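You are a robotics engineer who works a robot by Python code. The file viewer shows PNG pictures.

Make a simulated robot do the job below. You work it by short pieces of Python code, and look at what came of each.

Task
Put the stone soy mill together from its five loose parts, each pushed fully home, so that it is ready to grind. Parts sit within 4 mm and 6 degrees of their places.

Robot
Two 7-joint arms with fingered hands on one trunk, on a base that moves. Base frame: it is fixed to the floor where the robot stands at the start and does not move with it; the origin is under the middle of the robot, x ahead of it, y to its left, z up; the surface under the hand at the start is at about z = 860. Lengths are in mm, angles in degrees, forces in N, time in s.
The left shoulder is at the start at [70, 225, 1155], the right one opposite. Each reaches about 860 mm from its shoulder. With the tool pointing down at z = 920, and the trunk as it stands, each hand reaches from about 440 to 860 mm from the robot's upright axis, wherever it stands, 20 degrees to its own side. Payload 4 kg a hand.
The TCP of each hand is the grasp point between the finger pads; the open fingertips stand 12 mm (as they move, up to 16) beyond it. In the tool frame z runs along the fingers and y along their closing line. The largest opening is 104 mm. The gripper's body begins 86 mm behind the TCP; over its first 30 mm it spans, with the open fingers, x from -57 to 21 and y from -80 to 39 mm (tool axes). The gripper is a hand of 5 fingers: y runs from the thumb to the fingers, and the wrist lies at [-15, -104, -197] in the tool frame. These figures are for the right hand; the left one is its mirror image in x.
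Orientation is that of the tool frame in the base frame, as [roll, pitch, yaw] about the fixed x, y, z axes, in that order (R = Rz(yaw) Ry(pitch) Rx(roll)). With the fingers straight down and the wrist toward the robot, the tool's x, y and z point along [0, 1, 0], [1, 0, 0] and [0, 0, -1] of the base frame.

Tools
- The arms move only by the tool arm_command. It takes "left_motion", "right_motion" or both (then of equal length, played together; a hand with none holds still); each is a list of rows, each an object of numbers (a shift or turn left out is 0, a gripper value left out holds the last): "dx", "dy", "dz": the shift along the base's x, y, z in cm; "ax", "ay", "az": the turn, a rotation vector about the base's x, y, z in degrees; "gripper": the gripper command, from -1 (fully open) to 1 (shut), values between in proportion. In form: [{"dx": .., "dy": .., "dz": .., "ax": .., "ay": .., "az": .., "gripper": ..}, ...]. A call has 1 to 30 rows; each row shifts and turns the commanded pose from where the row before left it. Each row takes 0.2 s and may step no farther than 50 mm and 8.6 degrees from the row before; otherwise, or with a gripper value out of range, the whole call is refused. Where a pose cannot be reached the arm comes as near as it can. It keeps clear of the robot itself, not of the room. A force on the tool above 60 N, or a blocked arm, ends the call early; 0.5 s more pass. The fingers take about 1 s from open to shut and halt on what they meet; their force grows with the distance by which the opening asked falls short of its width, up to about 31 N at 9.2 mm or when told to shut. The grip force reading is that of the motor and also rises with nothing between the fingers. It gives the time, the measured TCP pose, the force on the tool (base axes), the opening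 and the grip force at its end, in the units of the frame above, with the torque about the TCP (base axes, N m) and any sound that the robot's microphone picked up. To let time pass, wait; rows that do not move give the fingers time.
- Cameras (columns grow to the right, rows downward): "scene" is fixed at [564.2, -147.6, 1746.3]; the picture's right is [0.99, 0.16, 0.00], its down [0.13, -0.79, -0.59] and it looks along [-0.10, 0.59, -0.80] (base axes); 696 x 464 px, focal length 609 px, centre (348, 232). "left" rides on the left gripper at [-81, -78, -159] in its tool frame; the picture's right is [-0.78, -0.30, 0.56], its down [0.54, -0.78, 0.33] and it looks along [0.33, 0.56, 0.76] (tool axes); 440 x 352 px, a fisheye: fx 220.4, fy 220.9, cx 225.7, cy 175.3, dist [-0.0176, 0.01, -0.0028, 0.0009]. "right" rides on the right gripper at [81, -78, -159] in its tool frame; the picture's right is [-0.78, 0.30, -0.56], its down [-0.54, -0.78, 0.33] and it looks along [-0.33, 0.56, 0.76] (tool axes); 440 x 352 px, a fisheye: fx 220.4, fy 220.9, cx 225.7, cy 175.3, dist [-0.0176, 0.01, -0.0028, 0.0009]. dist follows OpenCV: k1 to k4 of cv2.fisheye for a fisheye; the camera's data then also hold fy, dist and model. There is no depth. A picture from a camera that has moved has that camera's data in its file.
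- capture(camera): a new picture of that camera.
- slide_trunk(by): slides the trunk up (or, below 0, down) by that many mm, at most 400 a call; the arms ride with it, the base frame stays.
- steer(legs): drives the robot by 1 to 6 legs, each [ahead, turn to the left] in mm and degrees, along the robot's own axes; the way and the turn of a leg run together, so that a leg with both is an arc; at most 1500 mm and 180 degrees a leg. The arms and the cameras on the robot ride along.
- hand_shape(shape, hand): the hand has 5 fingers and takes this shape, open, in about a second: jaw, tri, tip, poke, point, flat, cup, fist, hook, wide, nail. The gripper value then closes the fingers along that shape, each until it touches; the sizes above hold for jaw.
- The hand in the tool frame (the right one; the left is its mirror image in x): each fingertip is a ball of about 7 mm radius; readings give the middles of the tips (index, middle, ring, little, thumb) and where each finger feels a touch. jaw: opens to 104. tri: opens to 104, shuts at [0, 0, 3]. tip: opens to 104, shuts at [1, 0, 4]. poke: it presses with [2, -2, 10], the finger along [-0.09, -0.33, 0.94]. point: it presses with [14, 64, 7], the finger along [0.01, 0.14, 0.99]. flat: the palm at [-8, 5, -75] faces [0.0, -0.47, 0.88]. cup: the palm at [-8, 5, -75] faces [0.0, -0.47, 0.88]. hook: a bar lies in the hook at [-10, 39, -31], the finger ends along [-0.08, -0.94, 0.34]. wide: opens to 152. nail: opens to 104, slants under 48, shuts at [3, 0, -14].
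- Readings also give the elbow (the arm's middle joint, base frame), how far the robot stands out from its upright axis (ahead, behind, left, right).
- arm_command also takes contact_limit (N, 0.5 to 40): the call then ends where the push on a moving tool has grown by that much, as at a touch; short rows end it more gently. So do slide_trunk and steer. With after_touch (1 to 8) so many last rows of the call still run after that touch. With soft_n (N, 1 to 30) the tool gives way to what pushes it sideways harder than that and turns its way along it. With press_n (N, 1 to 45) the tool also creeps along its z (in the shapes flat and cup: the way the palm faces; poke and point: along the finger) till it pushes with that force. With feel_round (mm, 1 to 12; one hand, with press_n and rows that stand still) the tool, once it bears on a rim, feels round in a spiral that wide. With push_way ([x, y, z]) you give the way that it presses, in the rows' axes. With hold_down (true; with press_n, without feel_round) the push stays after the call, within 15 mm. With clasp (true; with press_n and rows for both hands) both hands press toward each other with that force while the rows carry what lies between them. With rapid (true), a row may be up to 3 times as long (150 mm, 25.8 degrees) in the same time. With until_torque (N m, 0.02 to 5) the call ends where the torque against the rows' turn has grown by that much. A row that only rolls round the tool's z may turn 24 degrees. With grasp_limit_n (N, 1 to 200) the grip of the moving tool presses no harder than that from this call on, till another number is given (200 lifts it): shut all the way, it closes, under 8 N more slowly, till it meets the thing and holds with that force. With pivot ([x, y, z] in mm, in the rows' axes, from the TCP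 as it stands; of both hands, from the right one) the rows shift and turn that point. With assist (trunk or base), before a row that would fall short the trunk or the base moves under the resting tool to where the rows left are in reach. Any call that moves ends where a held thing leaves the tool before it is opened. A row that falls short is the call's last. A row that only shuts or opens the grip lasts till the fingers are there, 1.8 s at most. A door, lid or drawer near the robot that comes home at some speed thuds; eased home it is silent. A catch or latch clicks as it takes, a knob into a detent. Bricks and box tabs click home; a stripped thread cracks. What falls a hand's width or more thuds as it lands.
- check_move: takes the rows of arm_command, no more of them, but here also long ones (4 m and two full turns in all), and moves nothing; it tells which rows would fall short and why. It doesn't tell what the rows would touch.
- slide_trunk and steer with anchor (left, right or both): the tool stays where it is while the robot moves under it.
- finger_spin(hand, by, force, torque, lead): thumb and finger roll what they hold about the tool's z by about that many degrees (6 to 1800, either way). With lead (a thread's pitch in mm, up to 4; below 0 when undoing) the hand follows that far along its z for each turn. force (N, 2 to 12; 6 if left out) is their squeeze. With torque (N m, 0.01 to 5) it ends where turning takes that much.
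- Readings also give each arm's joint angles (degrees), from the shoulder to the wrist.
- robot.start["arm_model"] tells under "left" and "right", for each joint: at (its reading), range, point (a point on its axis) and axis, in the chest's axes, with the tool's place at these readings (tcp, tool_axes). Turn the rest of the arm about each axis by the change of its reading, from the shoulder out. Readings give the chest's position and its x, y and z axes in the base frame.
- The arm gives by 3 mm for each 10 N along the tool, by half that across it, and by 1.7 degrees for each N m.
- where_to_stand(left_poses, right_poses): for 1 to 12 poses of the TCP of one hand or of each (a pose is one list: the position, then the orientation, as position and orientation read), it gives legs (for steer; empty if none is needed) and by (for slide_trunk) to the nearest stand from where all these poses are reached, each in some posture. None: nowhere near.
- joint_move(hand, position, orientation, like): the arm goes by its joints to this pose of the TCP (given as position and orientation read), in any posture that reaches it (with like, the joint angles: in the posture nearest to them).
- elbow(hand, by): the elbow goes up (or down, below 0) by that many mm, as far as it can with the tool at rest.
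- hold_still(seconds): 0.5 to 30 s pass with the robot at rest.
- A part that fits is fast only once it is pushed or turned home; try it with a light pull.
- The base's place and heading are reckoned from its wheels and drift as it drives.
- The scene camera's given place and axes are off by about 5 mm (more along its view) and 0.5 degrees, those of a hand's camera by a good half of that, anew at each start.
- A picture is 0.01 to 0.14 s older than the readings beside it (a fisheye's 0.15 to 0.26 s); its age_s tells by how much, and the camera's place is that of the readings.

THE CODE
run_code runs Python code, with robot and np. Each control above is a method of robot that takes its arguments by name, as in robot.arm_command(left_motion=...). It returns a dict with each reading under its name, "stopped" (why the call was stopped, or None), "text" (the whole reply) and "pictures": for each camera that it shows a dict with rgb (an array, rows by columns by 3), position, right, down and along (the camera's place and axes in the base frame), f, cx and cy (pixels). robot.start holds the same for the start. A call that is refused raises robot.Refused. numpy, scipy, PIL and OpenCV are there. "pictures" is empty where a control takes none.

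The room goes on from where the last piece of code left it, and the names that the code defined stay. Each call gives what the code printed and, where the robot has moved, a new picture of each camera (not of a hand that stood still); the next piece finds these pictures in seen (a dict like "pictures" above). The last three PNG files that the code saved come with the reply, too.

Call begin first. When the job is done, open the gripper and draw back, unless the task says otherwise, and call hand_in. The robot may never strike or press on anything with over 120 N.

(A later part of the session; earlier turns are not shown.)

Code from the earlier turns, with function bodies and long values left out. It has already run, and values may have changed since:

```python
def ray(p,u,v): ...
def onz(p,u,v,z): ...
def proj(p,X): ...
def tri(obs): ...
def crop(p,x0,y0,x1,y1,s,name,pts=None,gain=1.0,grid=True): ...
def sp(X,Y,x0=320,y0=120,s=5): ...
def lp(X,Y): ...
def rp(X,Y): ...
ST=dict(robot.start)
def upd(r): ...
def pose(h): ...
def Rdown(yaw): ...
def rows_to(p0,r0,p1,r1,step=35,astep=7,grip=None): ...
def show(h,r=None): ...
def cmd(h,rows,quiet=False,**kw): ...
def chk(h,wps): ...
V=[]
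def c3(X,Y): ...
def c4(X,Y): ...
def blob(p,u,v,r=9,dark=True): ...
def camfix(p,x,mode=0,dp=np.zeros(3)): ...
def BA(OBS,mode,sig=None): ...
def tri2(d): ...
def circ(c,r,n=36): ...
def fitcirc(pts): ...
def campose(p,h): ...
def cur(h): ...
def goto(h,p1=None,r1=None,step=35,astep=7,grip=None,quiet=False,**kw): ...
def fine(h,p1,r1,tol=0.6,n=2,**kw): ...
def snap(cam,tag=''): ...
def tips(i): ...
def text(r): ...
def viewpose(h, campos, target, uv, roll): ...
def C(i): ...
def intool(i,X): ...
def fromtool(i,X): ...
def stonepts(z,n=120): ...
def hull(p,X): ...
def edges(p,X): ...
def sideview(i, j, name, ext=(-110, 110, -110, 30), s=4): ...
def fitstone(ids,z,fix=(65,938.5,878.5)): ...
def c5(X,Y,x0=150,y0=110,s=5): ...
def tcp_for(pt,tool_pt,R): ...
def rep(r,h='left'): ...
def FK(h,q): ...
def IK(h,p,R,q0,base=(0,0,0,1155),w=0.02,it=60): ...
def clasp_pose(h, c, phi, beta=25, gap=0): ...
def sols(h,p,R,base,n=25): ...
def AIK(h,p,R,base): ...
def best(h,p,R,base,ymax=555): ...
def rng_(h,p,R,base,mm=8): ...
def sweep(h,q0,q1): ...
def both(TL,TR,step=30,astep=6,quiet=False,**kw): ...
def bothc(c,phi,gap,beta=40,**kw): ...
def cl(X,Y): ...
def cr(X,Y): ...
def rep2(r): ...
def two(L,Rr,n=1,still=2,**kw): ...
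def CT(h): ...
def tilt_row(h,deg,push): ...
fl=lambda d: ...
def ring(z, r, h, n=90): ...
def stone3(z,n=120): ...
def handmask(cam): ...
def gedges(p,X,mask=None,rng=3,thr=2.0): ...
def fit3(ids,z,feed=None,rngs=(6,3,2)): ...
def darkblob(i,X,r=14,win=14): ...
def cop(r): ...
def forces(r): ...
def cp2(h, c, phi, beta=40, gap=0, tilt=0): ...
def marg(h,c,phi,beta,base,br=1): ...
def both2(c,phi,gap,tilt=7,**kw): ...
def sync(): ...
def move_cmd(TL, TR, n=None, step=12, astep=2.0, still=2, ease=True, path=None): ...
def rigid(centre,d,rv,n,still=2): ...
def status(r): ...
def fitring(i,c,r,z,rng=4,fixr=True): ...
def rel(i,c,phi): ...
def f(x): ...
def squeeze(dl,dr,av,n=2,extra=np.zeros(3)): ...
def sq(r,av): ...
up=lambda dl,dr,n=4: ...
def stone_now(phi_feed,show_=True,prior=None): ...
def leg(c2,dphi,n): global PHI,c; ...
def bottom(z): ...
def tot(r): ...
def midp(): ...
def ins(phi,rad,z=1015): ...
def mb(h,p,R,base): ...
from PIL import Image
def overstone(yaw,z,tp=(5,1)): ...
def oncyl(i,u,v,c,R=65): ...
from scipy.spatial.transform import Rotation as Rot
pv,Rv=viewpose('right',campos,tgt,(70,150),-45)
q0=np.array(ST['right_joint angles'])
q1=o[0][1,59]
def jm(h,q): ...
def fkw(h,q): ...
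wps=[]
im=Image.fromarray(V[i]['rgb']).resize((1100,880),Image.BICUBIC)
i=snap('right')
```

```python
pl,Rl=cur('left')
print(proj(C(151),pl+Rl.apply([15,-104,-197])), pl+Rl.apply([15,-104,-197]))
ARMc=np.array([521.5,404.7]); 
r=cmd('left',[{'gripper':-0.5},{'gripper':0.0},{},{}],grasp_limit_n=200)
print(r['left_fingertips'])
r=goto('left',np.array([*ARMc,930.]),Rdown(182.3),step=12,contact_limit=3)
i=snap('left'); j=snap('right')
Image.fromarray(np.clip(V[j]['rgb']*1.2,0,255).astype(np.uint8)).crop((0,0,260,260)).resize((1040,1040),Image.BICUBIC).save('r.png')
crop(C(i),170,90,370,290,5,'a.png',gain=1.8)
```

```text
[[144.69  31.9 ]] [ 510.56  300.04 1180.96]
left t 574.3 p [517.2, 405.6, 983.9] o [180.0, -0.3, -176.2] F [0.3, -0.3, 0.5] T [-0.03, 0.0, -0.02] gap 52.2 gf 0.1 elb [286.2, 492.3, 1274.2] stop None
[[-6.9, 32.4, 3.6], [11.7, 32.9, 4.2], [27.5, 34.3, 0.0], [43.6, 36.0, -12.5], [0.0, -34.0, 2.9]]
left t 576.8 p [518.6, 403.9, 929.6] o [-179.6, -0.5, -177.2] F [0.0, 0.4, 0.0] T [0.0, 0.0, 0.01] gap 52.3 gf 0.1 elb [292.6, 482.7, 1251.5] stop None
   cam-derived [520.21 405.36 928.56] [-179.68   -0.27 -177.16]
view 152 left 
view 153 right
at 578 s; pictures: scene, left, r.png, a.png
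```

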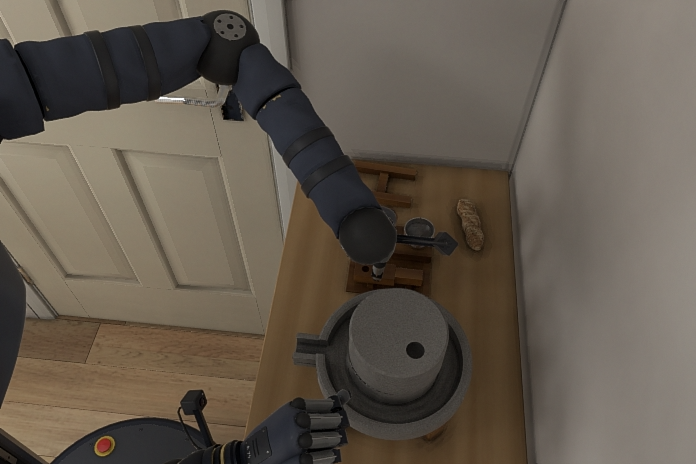

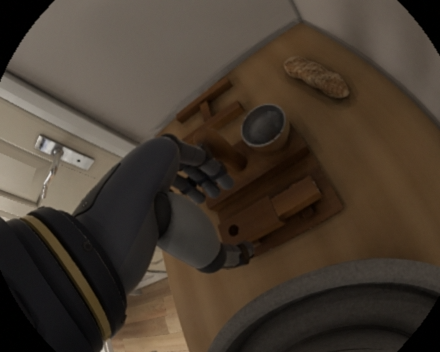

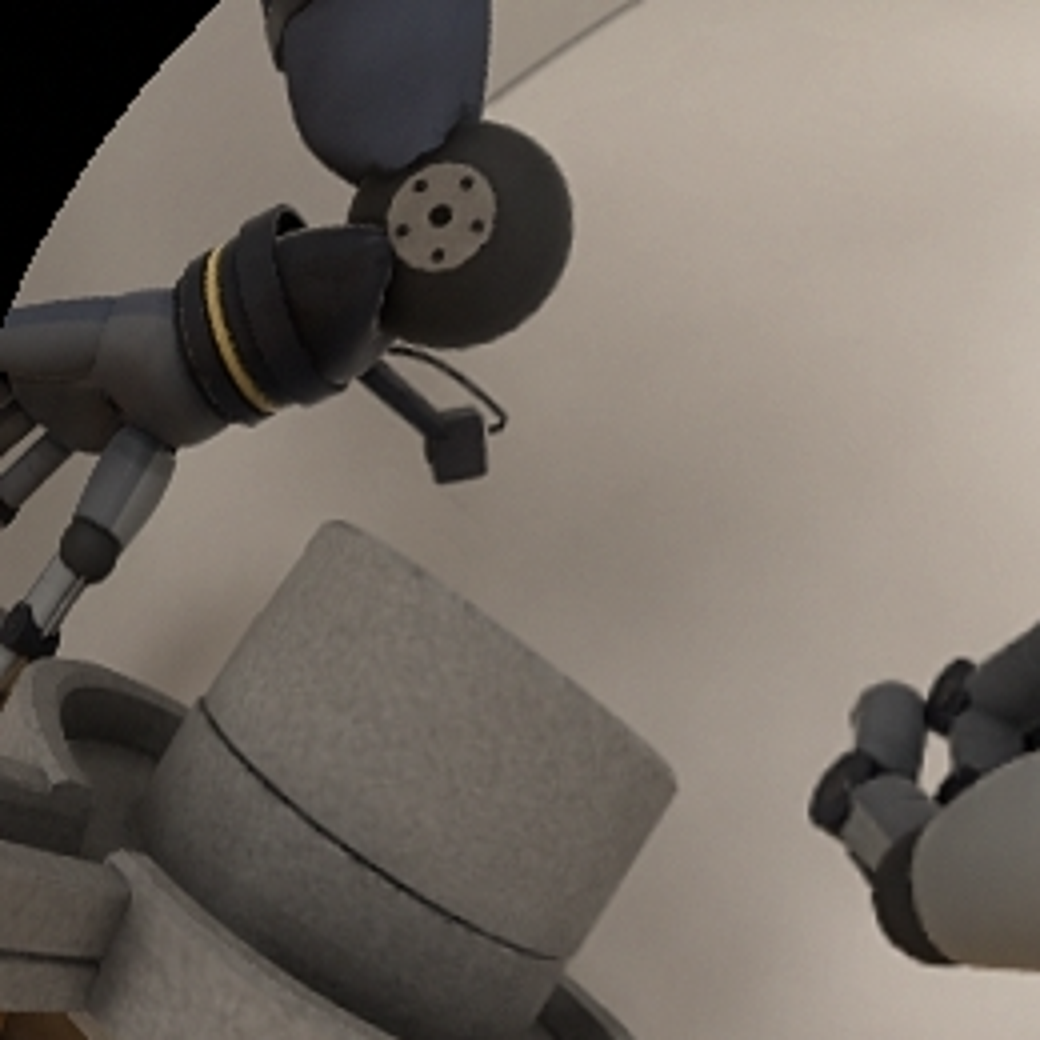

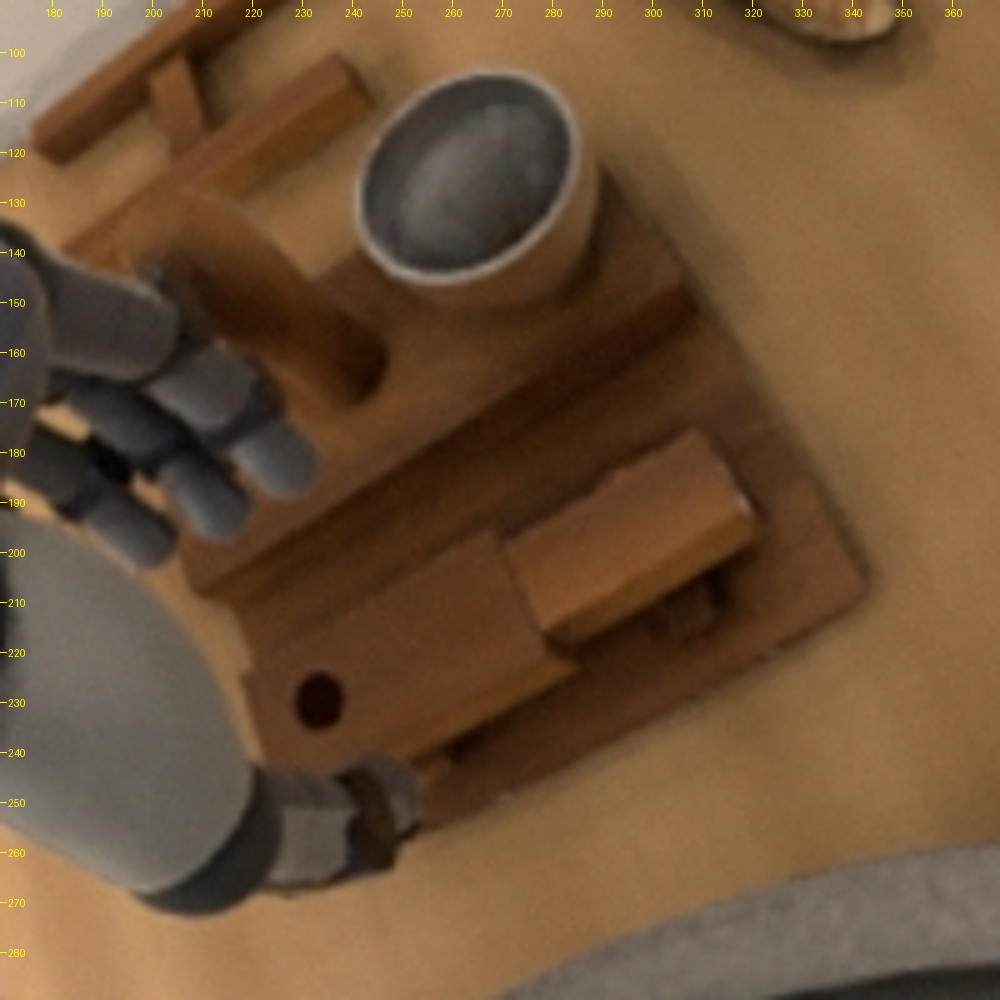

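```python
from scipy.ndimage import map_coordinates, gaussian_filter
from PIL import ImageDraw
def armedges(d):
    # local frame: origin shoulder centre on tenon axis, +x toward tenon tip, z up
    Lb,Wb,zt,zb,Lt,Wt,Ht=d[:7]
    E={}
    def box(n,x0,x1,w,z0,z1):
        for s,sn in((1,'+'),(-1,'-')):
            E[n+sn+'t']=((x0,s*w/2,z1),(x1,s*w/2,z1)); E[n+sn+'b']=((x0,s*w/2,z0),(x1,s*w/2,z0))
            E[n+sn+'v0']=((x0,s*w/2,z0),(x0,s*w/2,z1)); E[n+sn+'v1']=((x1,s*w/2,z0),(x1,s*w/2,z1))
        E[n+'0t']=((x0,-w/2,z1),(x0,w/2,z1)); E[n+'1t']=((x1,-w/2,z1),(x1,w/2,z1))
        E[n+'0b']=((x0,-w/2,z0),(x0,w/2,z0)); E[n+'1b']=((x1,-w/2,z0),(x1,w/2,z0))
    box('B',-Lb,0,Wb,zb,zt); box('T',0,Lt,Wt,-Ht/2,Ht/2)
    return {k:np.array(v,float) for k,v in E.items()}
def drawarm(view,p,R,d,x0,y0,x1,y1,s,name,gain=2.0,hx=-49,keys=None,extra=None):
    a=np.clip(view['rgb'].astype(float)*gain,0,255).astype(np.uint8)
    im=Image.fromarray(a).crop((x0,y0,x1,y1)).resize(((x1-x0)*s,(y1-y0)*s),Image.BICUBIC); D=ImageDraw.Draw(im)
    L=[np.linspace(e[0],e[1],max(3,int(np.linalg.norm(e[1]-e[0])/2.5))) for k,e in armedges(d).items() if keys is None or k in keys]
    L.append(circ(np.array([hx,0,d[2]]),6,16))
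    X=p+R.apply(np.vstack(L))
    for u,v in proj(view,X):
        x,y=(u-x0+.5)*s,(v-y0+.5)*s; D.ellipse((x-1,y-1,x+1,y+1),fill=(0,255,0))
    if extra is not None:
        for u,v in proj(view,extra):
            x,y=(u-x0+.5)*s,(v-y0+.5)*s; D.ellipse((x-1,y-1,x+1,y+1),fill=(255,0,0))
    if name: im.save(name)
    return im
AD=[67,29,9,-9,45,18,18]
pa=np.array([547.5,405.7,884.5]); Ra=Rot.from_euler('z',2.3,degrees=True)
drawarm(C(152),pa,Ra,AD,210,165,335,260,9,'a.png')
drawarm(C(147),pa,Ra,AD,225,155,305,260,9,'b.png')
```

```text
at 578 s; pictures: a.png, b.png
```

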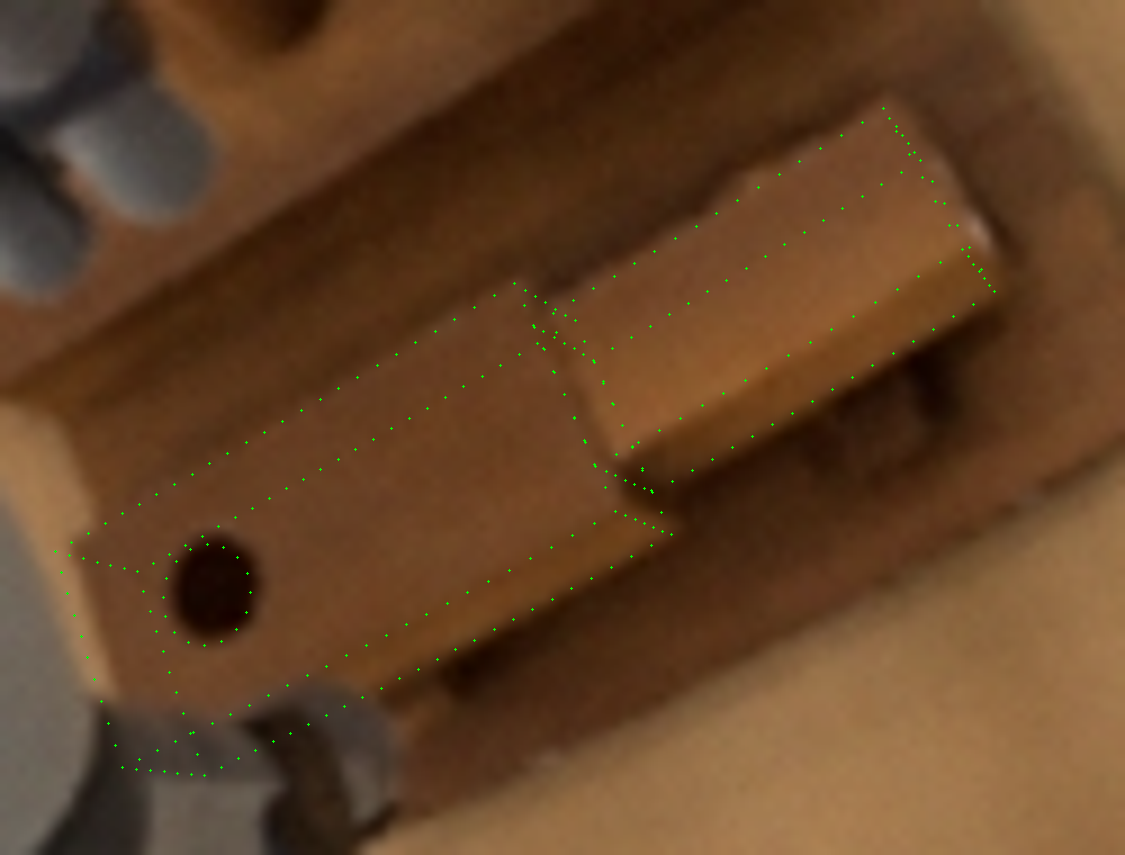

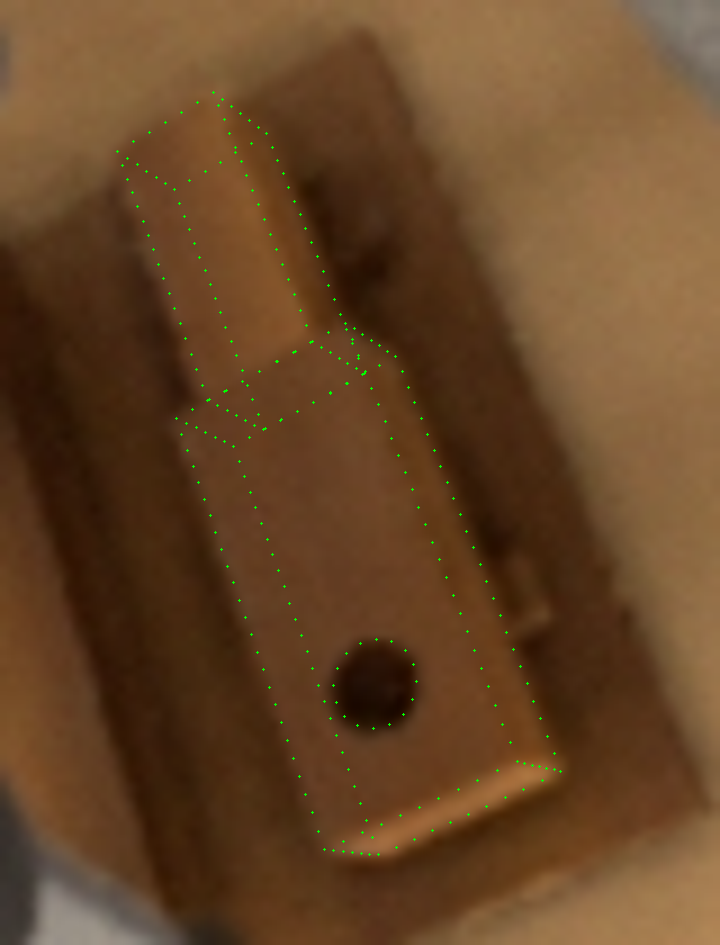

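```python
r=goto('left',np.array([522.5,404.7,900.]),Rdown(182.3),step=10,contact_limit=2.5)
j=snap('right')
Image.fromarray(np.clip(V[j]['rgb']*1.2,0,255).astype(np.uint8)).crop((0,0,260,260)).resize((1040,1040),Image.BICUBIC).save('r.png')
print(r.get('left_touch'))
i=snap('left')
drawarm(C(i),pa+[0.8,0,0],Ra,AD,180,130,340,270,7,'a.png')
```

```text
left t 579.4 p [519.5, 402.2, 902.0] o [179.8, -0.1, -178.0] F [0.0, -0.2, 0.7] T [0.01, 0.02, 0.02] gap 52.3 gf 0.0 elb [292.8, 473.2, 1237.3] stop None
   cam-derived [520.98 404.51 900.89] [ 179.71    0.   -178.13]
view 154 right 
None
view 155 left
at 580 s; pictures: scene, left, r.png, a.png
```

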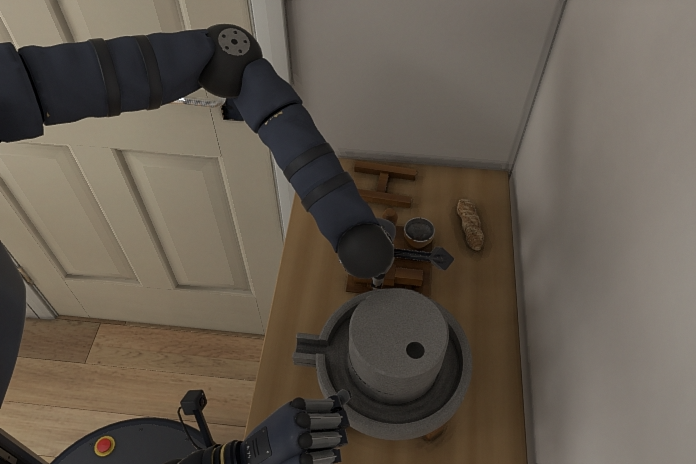

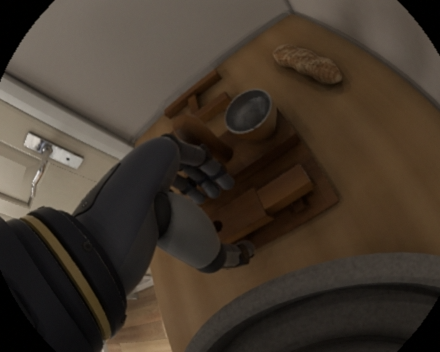

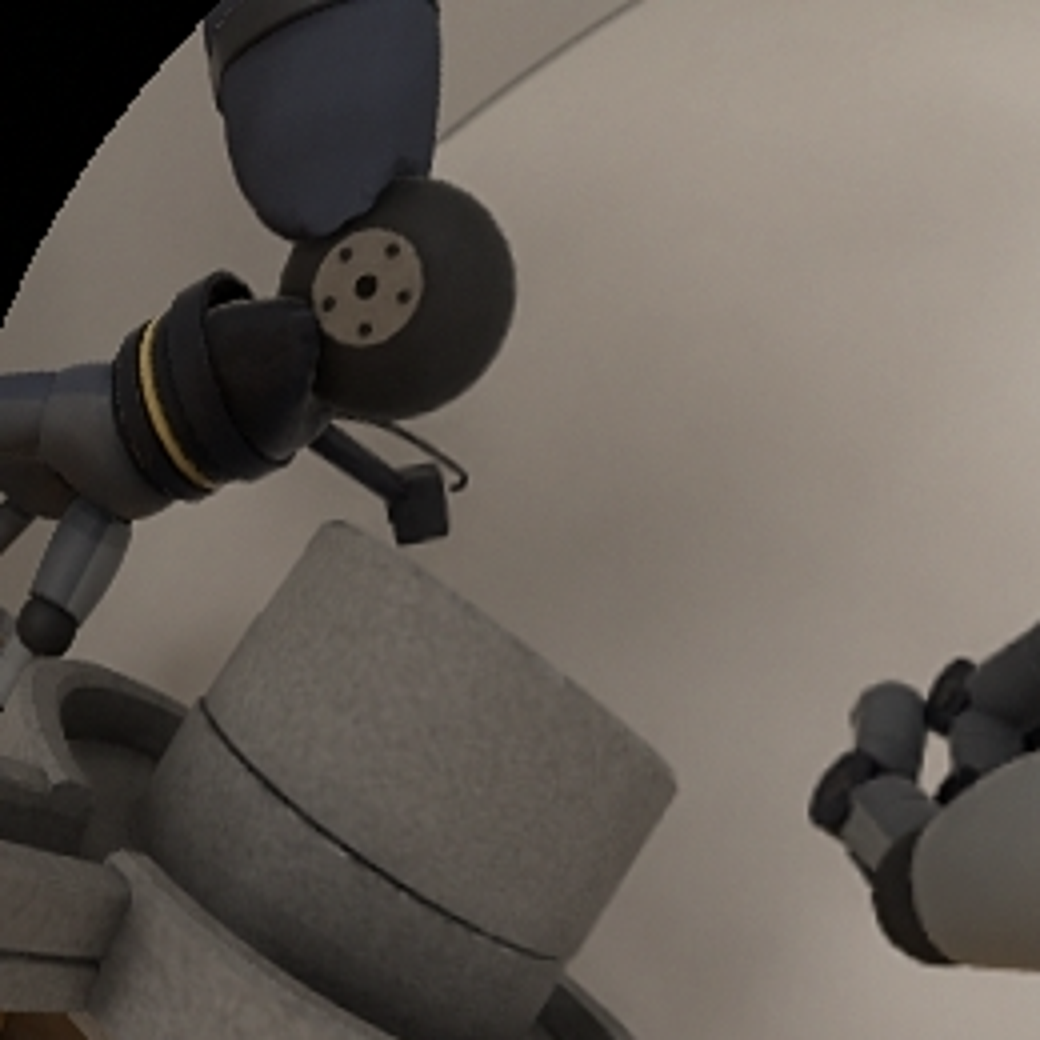

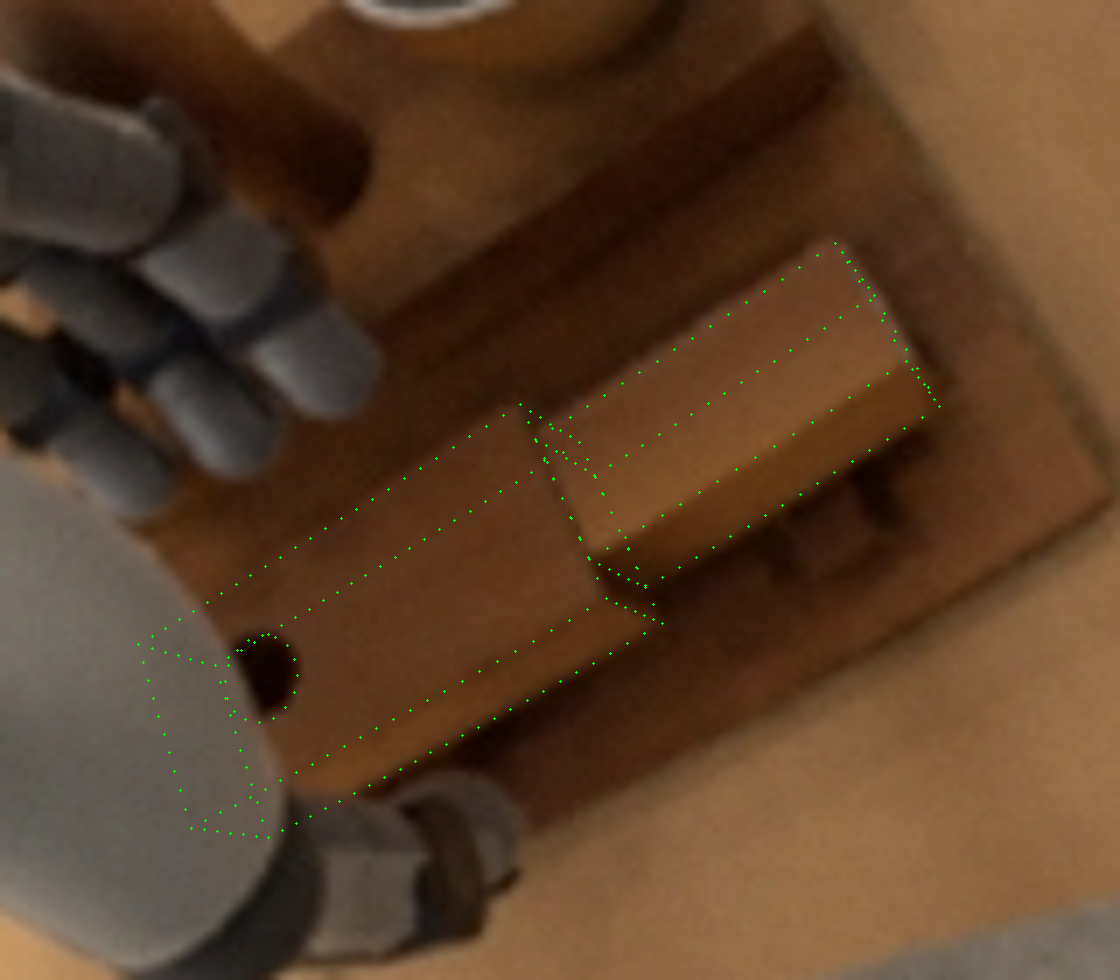

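```python
r=cmd('left',[{'dz':-0.4,'dx':0.03}]*3+[{}],contact_limit=2.5)
print(r.get('left_touch'))
i=snap('left'); print(cur('left')[0], intool(i,pa+[0.8,0,0]))
if not r['stopped']:
    r=cmd('left',[{'gripper':0.2},{'gripper':0.35},{},{}],grasp_limit_n=6)
    print(r.get('left_touch'),r['left_fingertips'])
    i=snap('left')
drawarm(C(i),pa+[0.8,0,0],Ra,AD,180,130,340,270,7,'a.png')
```

```text
left t 581.6 p [521.9, 403.5, 891.4] o [179.8, -0.1, -178.0] F [0.0, 0.0, 0.8] T [0.0, 0.01, 0.01] gap 52.3 gf 0.1 elb [296.1, 469.1, 1233.6] stop None
None
view 156 left 
[522.92 403.35 890.94] [-25.44   1.5    6.45]
left t 584.0 p [522.2, 403.5, 891.2] o [179.8, -0.1, -178.0] F [-0.2, 0.0, -0.5] T [0.01, -0.03, 0.01] gap 34.5 gf 0.0 elb [296.1, 469.1, 1233.6] stop None
None [[-5.7, 23.7, 4.0], [10.4, 24.1, 4.4], [26.2, 25.3, 0.0], [43.2, 26.9, -11.6], [0.7, -24.7, 3.3]]
view 157 left
at 585 s; pictures: scene, left, a.png
```

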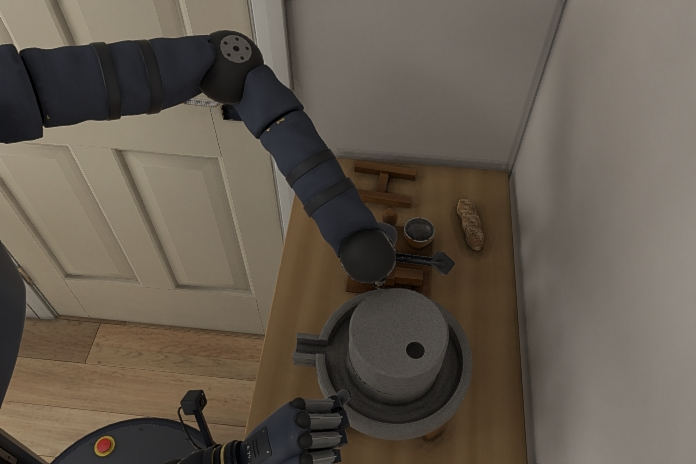

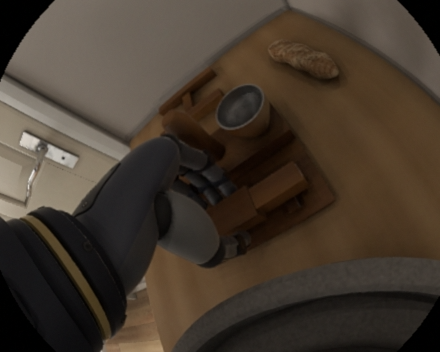

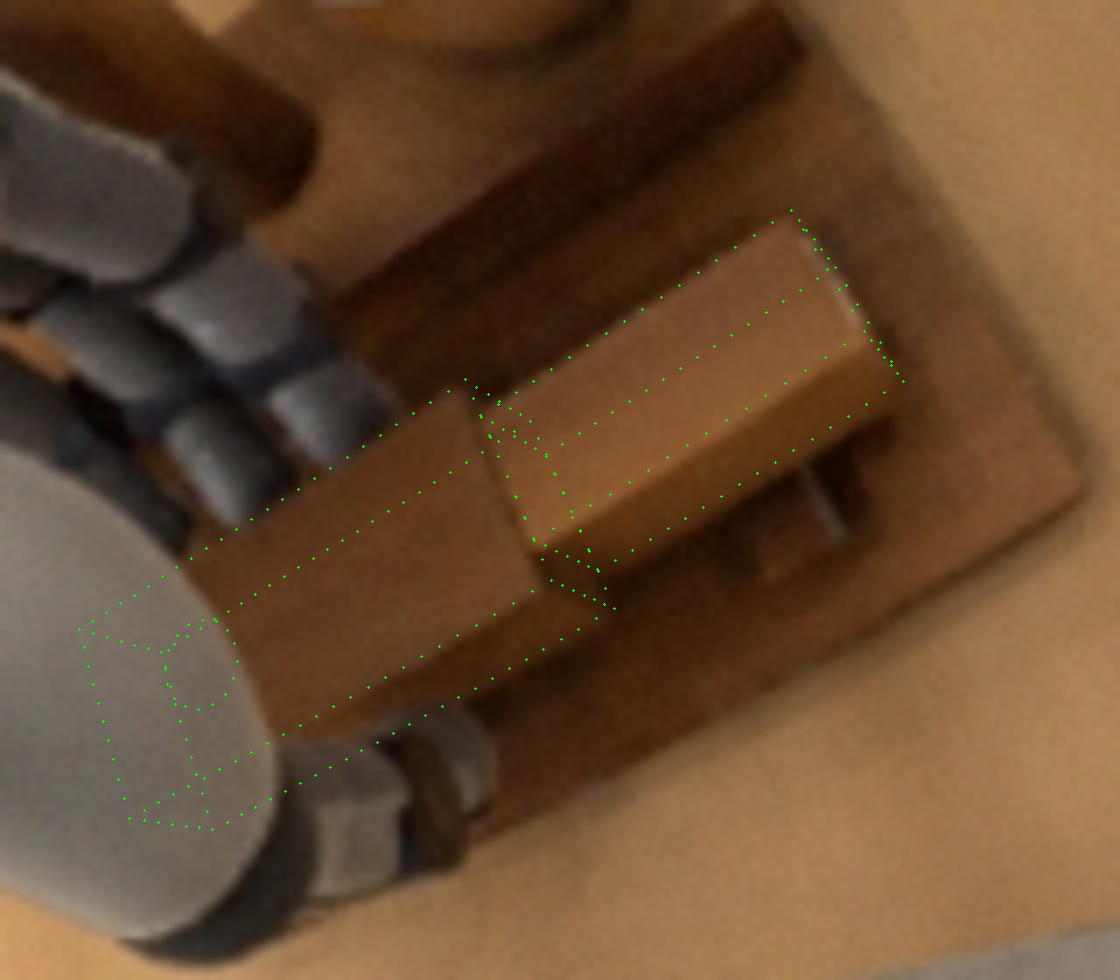

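```python
r=cmd('left',[{'dz':-0.15,'dy':0.03}]*2+[{}],contact_limit=2.5)
print(r.get('left_touch'))
i=snap('left'); print(cur('left')[0], intool(i,pa+[0.3,0,0]))
r=cmd('left',[{'gripper':1},{},{}],grasp_limit_n=7)
print(r.get('left_touch'),r['left_fingertips'])
r=cmd('left',[{'gripper':1},{},{}],grasp_limit_n=22)
print(r.get('left_touch'),r['left_fingertips'])
i=snap('left')
drawarm(C(i),pa+[0.3,0,0],Ra,AD,180,130,340,270,7,'a.png')
```

```text
left t 585.4 p [522.8, 403.2, 886.5] o [179.8, 0.0, -178.0] F [-0.4, -0.1, -0.5] T [-0.02, 0.01, 0.0] gap 34.5 gf 0.1 elb [294.2, 468.9, 1228.8] stop None
None
view 158 left 
[523.65 404.66 886.83] [-24.17   0.26   2.34]
left t 587.1 p [522.7, 403.2, 886.8] o [179.8, 0.0, -178.0] F [1.0, 0.9, 0.9] T [0.02, -0.02, 0.0] gap 24.0 gf 7.2 elb [294.2, 468.9, 1228.8] stop None
[[-6.7, 13.7, 4.2], [11.0, 13.5, 4.0], [27.6, 9.7, 0.6], None, [0.1, -17.0, 2.7]] [[-5.5, 19.1, 3.4], [11.9, 18.9, 3.4], [27.7, 17.6, 1.6], [42.0, 15.9, -11.6], [0.7, -21.7, 2.1]]
left t 587.9 p [522.6, 403.0, 886.5] o [179.8, 0.0, -178.0] F [-0.7, 0.2, -0.3] T [0.01, 0.01, 0.0] gap 21.6 gf 21.5 elb [294.2, 468.9, 1228.8] stop None
[[-6.8, 14.9, 4.0], [9.9, 12.2, 3.1], [27.0, 11.8, -0.5], None, [-1.4, -16.1, 3.1]] [[-7.4, 19.1, 4.4], [9.8, 18.2, 3.2], [27.0, 16.2, -0.2], [41.6, 15.2, -12.0], [-0.7, -21.0, 2.8]]
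view 159 left
at 588 s; pictures: scene, left, a.png
```

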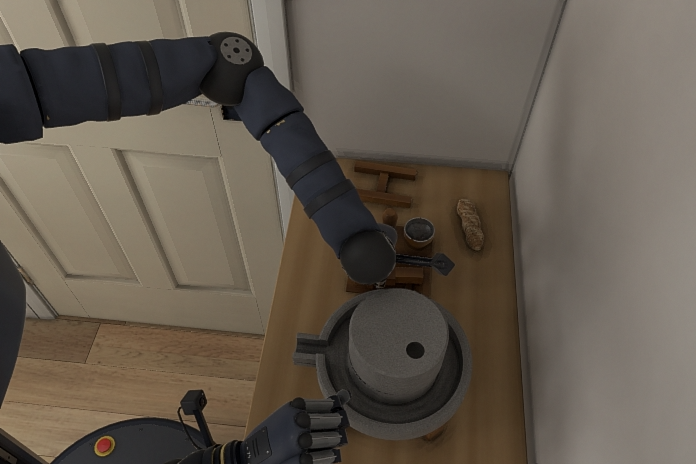

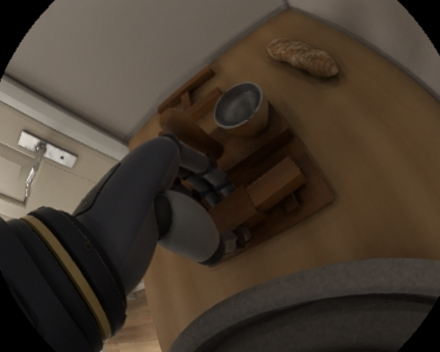

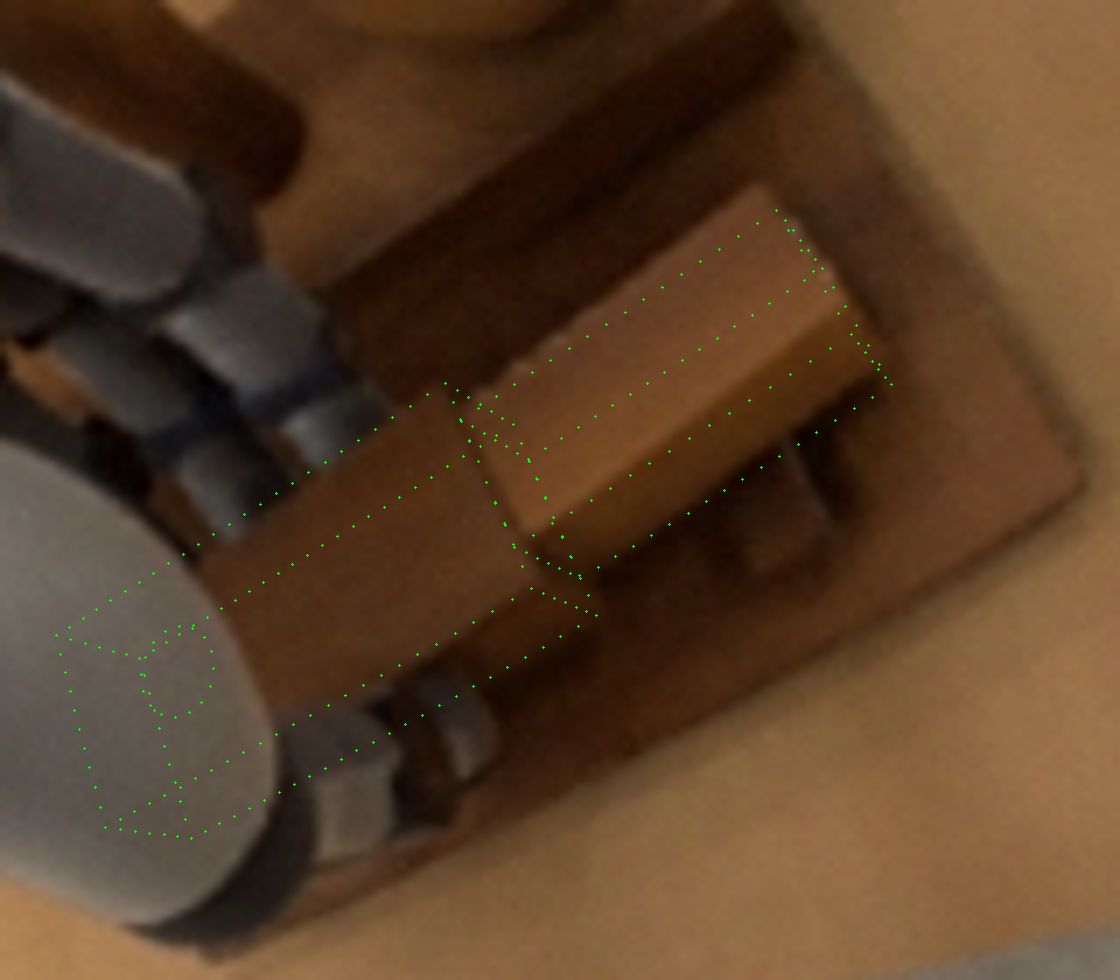

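```python
r=cmd('left',[{'dz':0.4}]*3+[{'dz':0.8}]*2+[{'dz':1.5}]*5+[{},{}])
print(r.get('left_touch'),r['left_fingertips'],r.get('left_mean force'))
i1=snap('left')
r=robot.hold_still(seconds=4); upd(r); print(r.get('left_touch'),r['left_finger_gap'],r.get('left_mean force'))
i2=snap('left')
crop(C(i1),190,140,330,260,8,'a.png',gain=2.0)
crop(C(i2),190,140,330,260,8,'b.png',gain=2.0)
```

```text
left t 590.9 p [522.9, 403.4, 987.6] o [179.8, -0.1, -178.0] F [0.2, -0.6, -0.2] T [0.04, -0.01, 0.02] gap 21.1 gf 22.4 elb [285.1, 488.8, 1280.9] stop None
[[-6.3, 15.6, 4.6], [9.7, 12.8, 3.0], [26.3, 11.9, 0.4], None, [-0.5, -16.0, 3.3]] [[-7.4, 19.1, 4.4], [9.8, 18.2, 3.2], [27.0, 16.2, -0.2], [42.1, 14.7, -12.1], [-0.7, -21.0, 2.8]] [0.04, -0.18, 0.05]
view 160 left 
[[-4.5, 15.3, 3.9], [10.0, 13.0, 3.5], [26.5, 10.4, -0.6], None, [0.0, -15.6, 3.0]] 21.3 [-0.2, 0.18, -0.5]
view 161 left
at 596 s; pictures: scene, left, a.png, b.png
```

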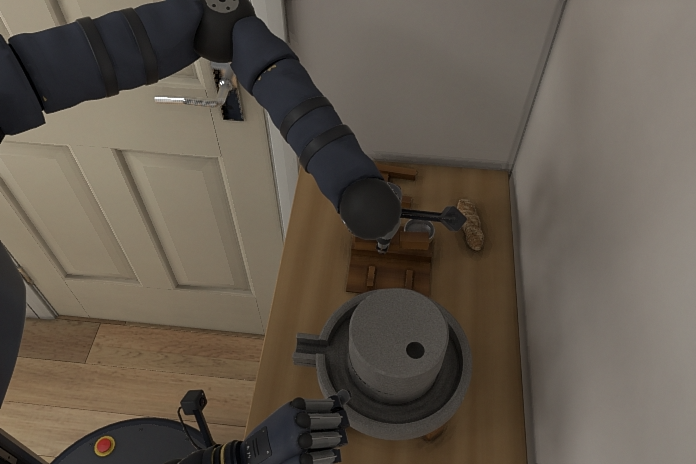

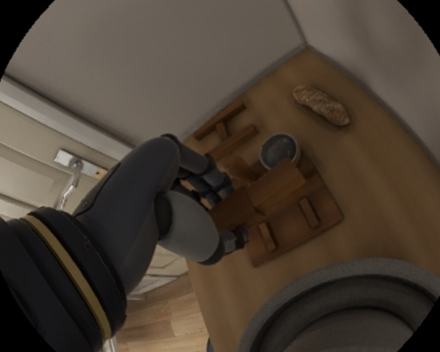

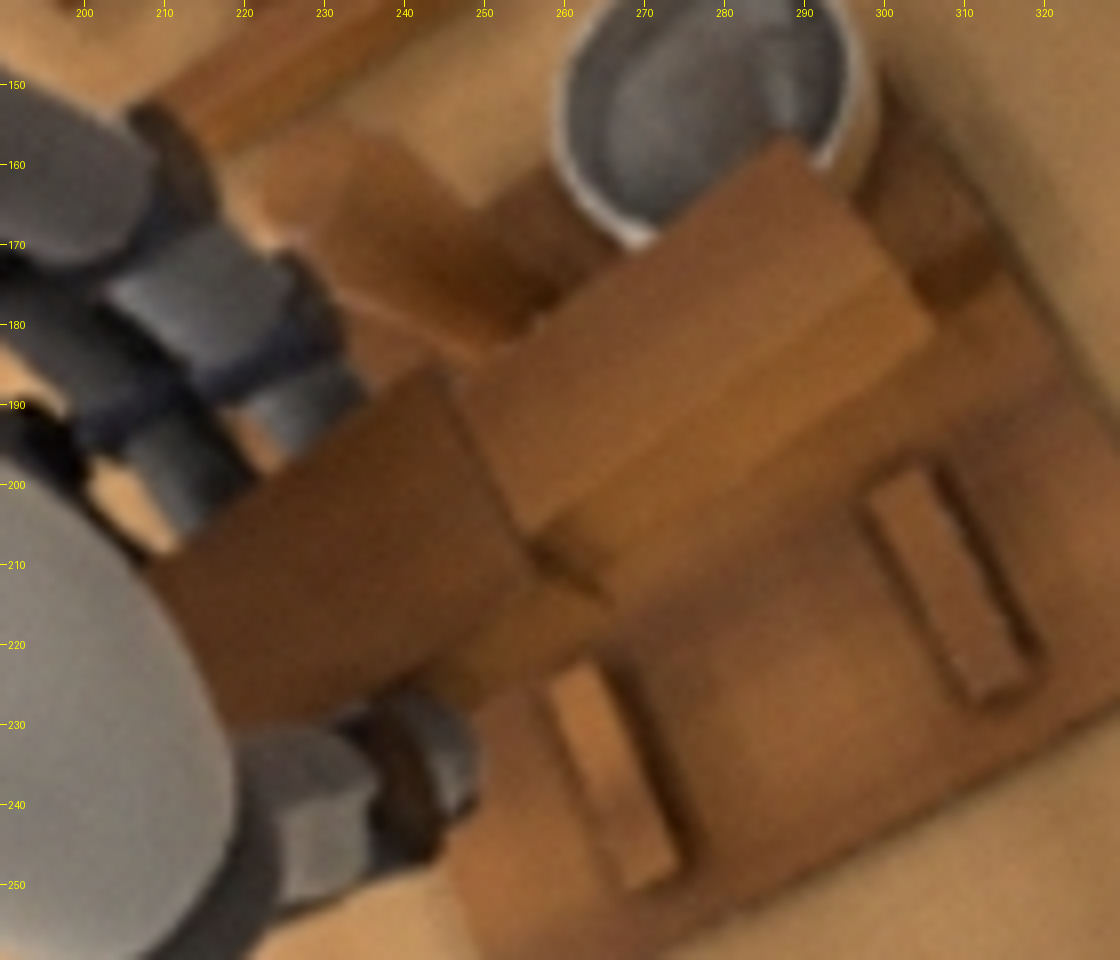

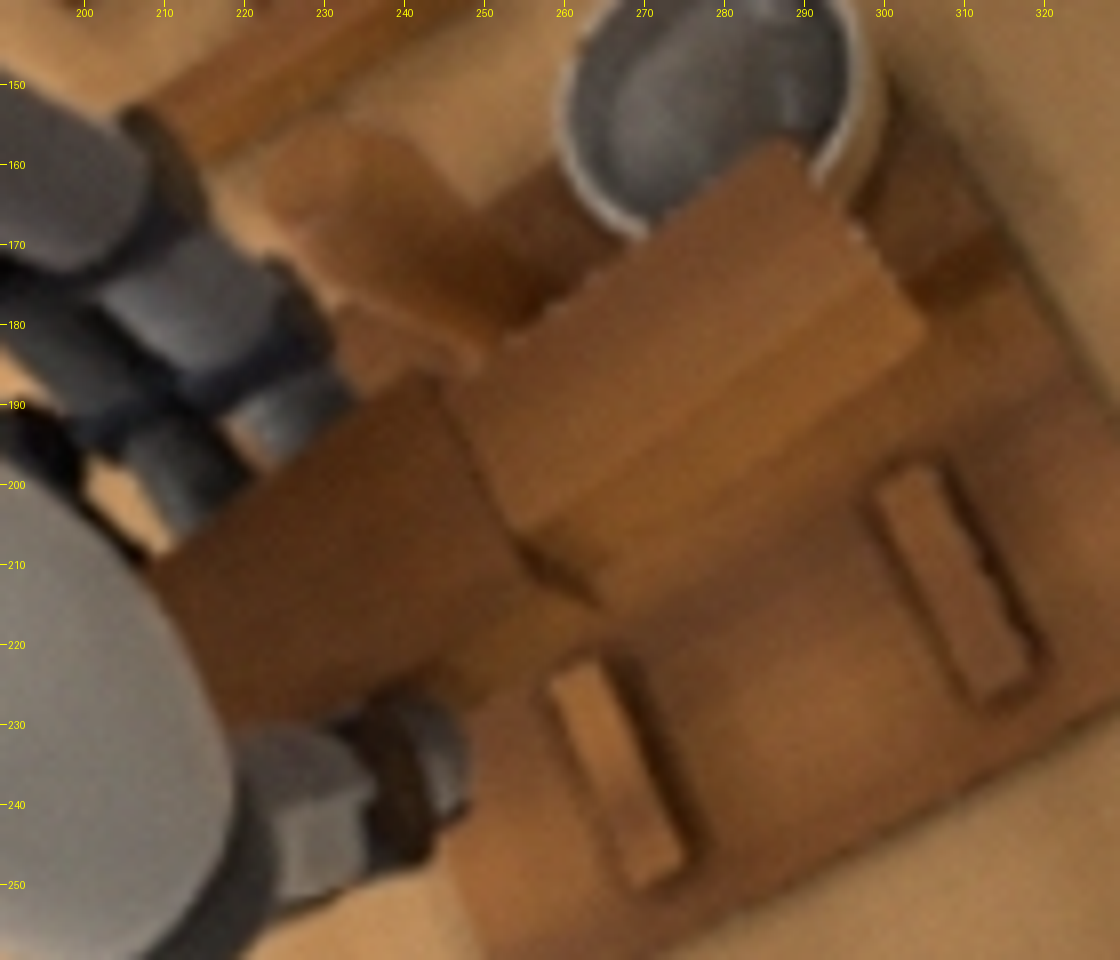

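```python
SC=np.array([565.7,224.5]); SB=133.3
ub=np.array([np.cos(np.radians(SB)),np.sin(np.radians(SB)),0]); vb=np.array([-ub[1],ub[0],0])
MOUTH=np.array([*SC,1016.7])+64.2*ub
R1=Rdown(128.3); p1=MOUTH+30*ub-R1.apply([-69,6,3]); print(p1)
p0,R0=cur('left')
wps=[(np.array([510,400,1020.]),Rdown(175)),(p1,R1)]
o=chk('left',wps+[(p1-75*ub,R1)])
if 'every row' in o['text']:
    for p,R in wps:
        r=goto('left',p,R,step=15,astep=5)
        if r['stopped']: break
    r=robot.hold_still(seconds=0.6); upd(r)
    i=snap('left'); j=snap('right')
    crop(C(i),190,120,350,260,7,'a.png',gain=1.8)
    crop(C(j),0,50,140,190,8,'b.png',gain=1.5)
```

```text
[ 453.62  343.49 1019.7 ]
every row is in reach
left fingertips at the last pose, as now bent (base frame): [[523.0, 296.0, 1016.0], [512.0, 308.0, 1016.0], [501.0, 321.0, 1020.0], [490.0, 330.0, 1032.0], [488.0, 276.0, 1018.0]]
left t 596.9 p [509.9, 399.9, 1021.3] o [179.8, 0.1, 175.2] F [0.2, -0.1, -0.3] T [0.03, -0.03, -0.01] gap 21.3 gf 21.8 elb [269.1, 505.6, 1297.7] stop None
   cam-derived [ 508.64  401.22 1021.64] [179.71   0.19 175.24]
left t 599.5 p [454.0, 342.4, 1019.3] o [-179.6, -0.2, 128.0] F [0.1, 0.4, 0.1] T [-0.01, 0.01, 0.02] gap 21.3 gf 21.4 elb [217.6, 546.7, 1313.0] stop None
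   cam-derived [ 456.33  341.58 1019.5 ] [-179.5    -0.12  128.09]
view 162 left 
view 163 right
at 601 s; pictures: scene, left, a.png, b.png
```

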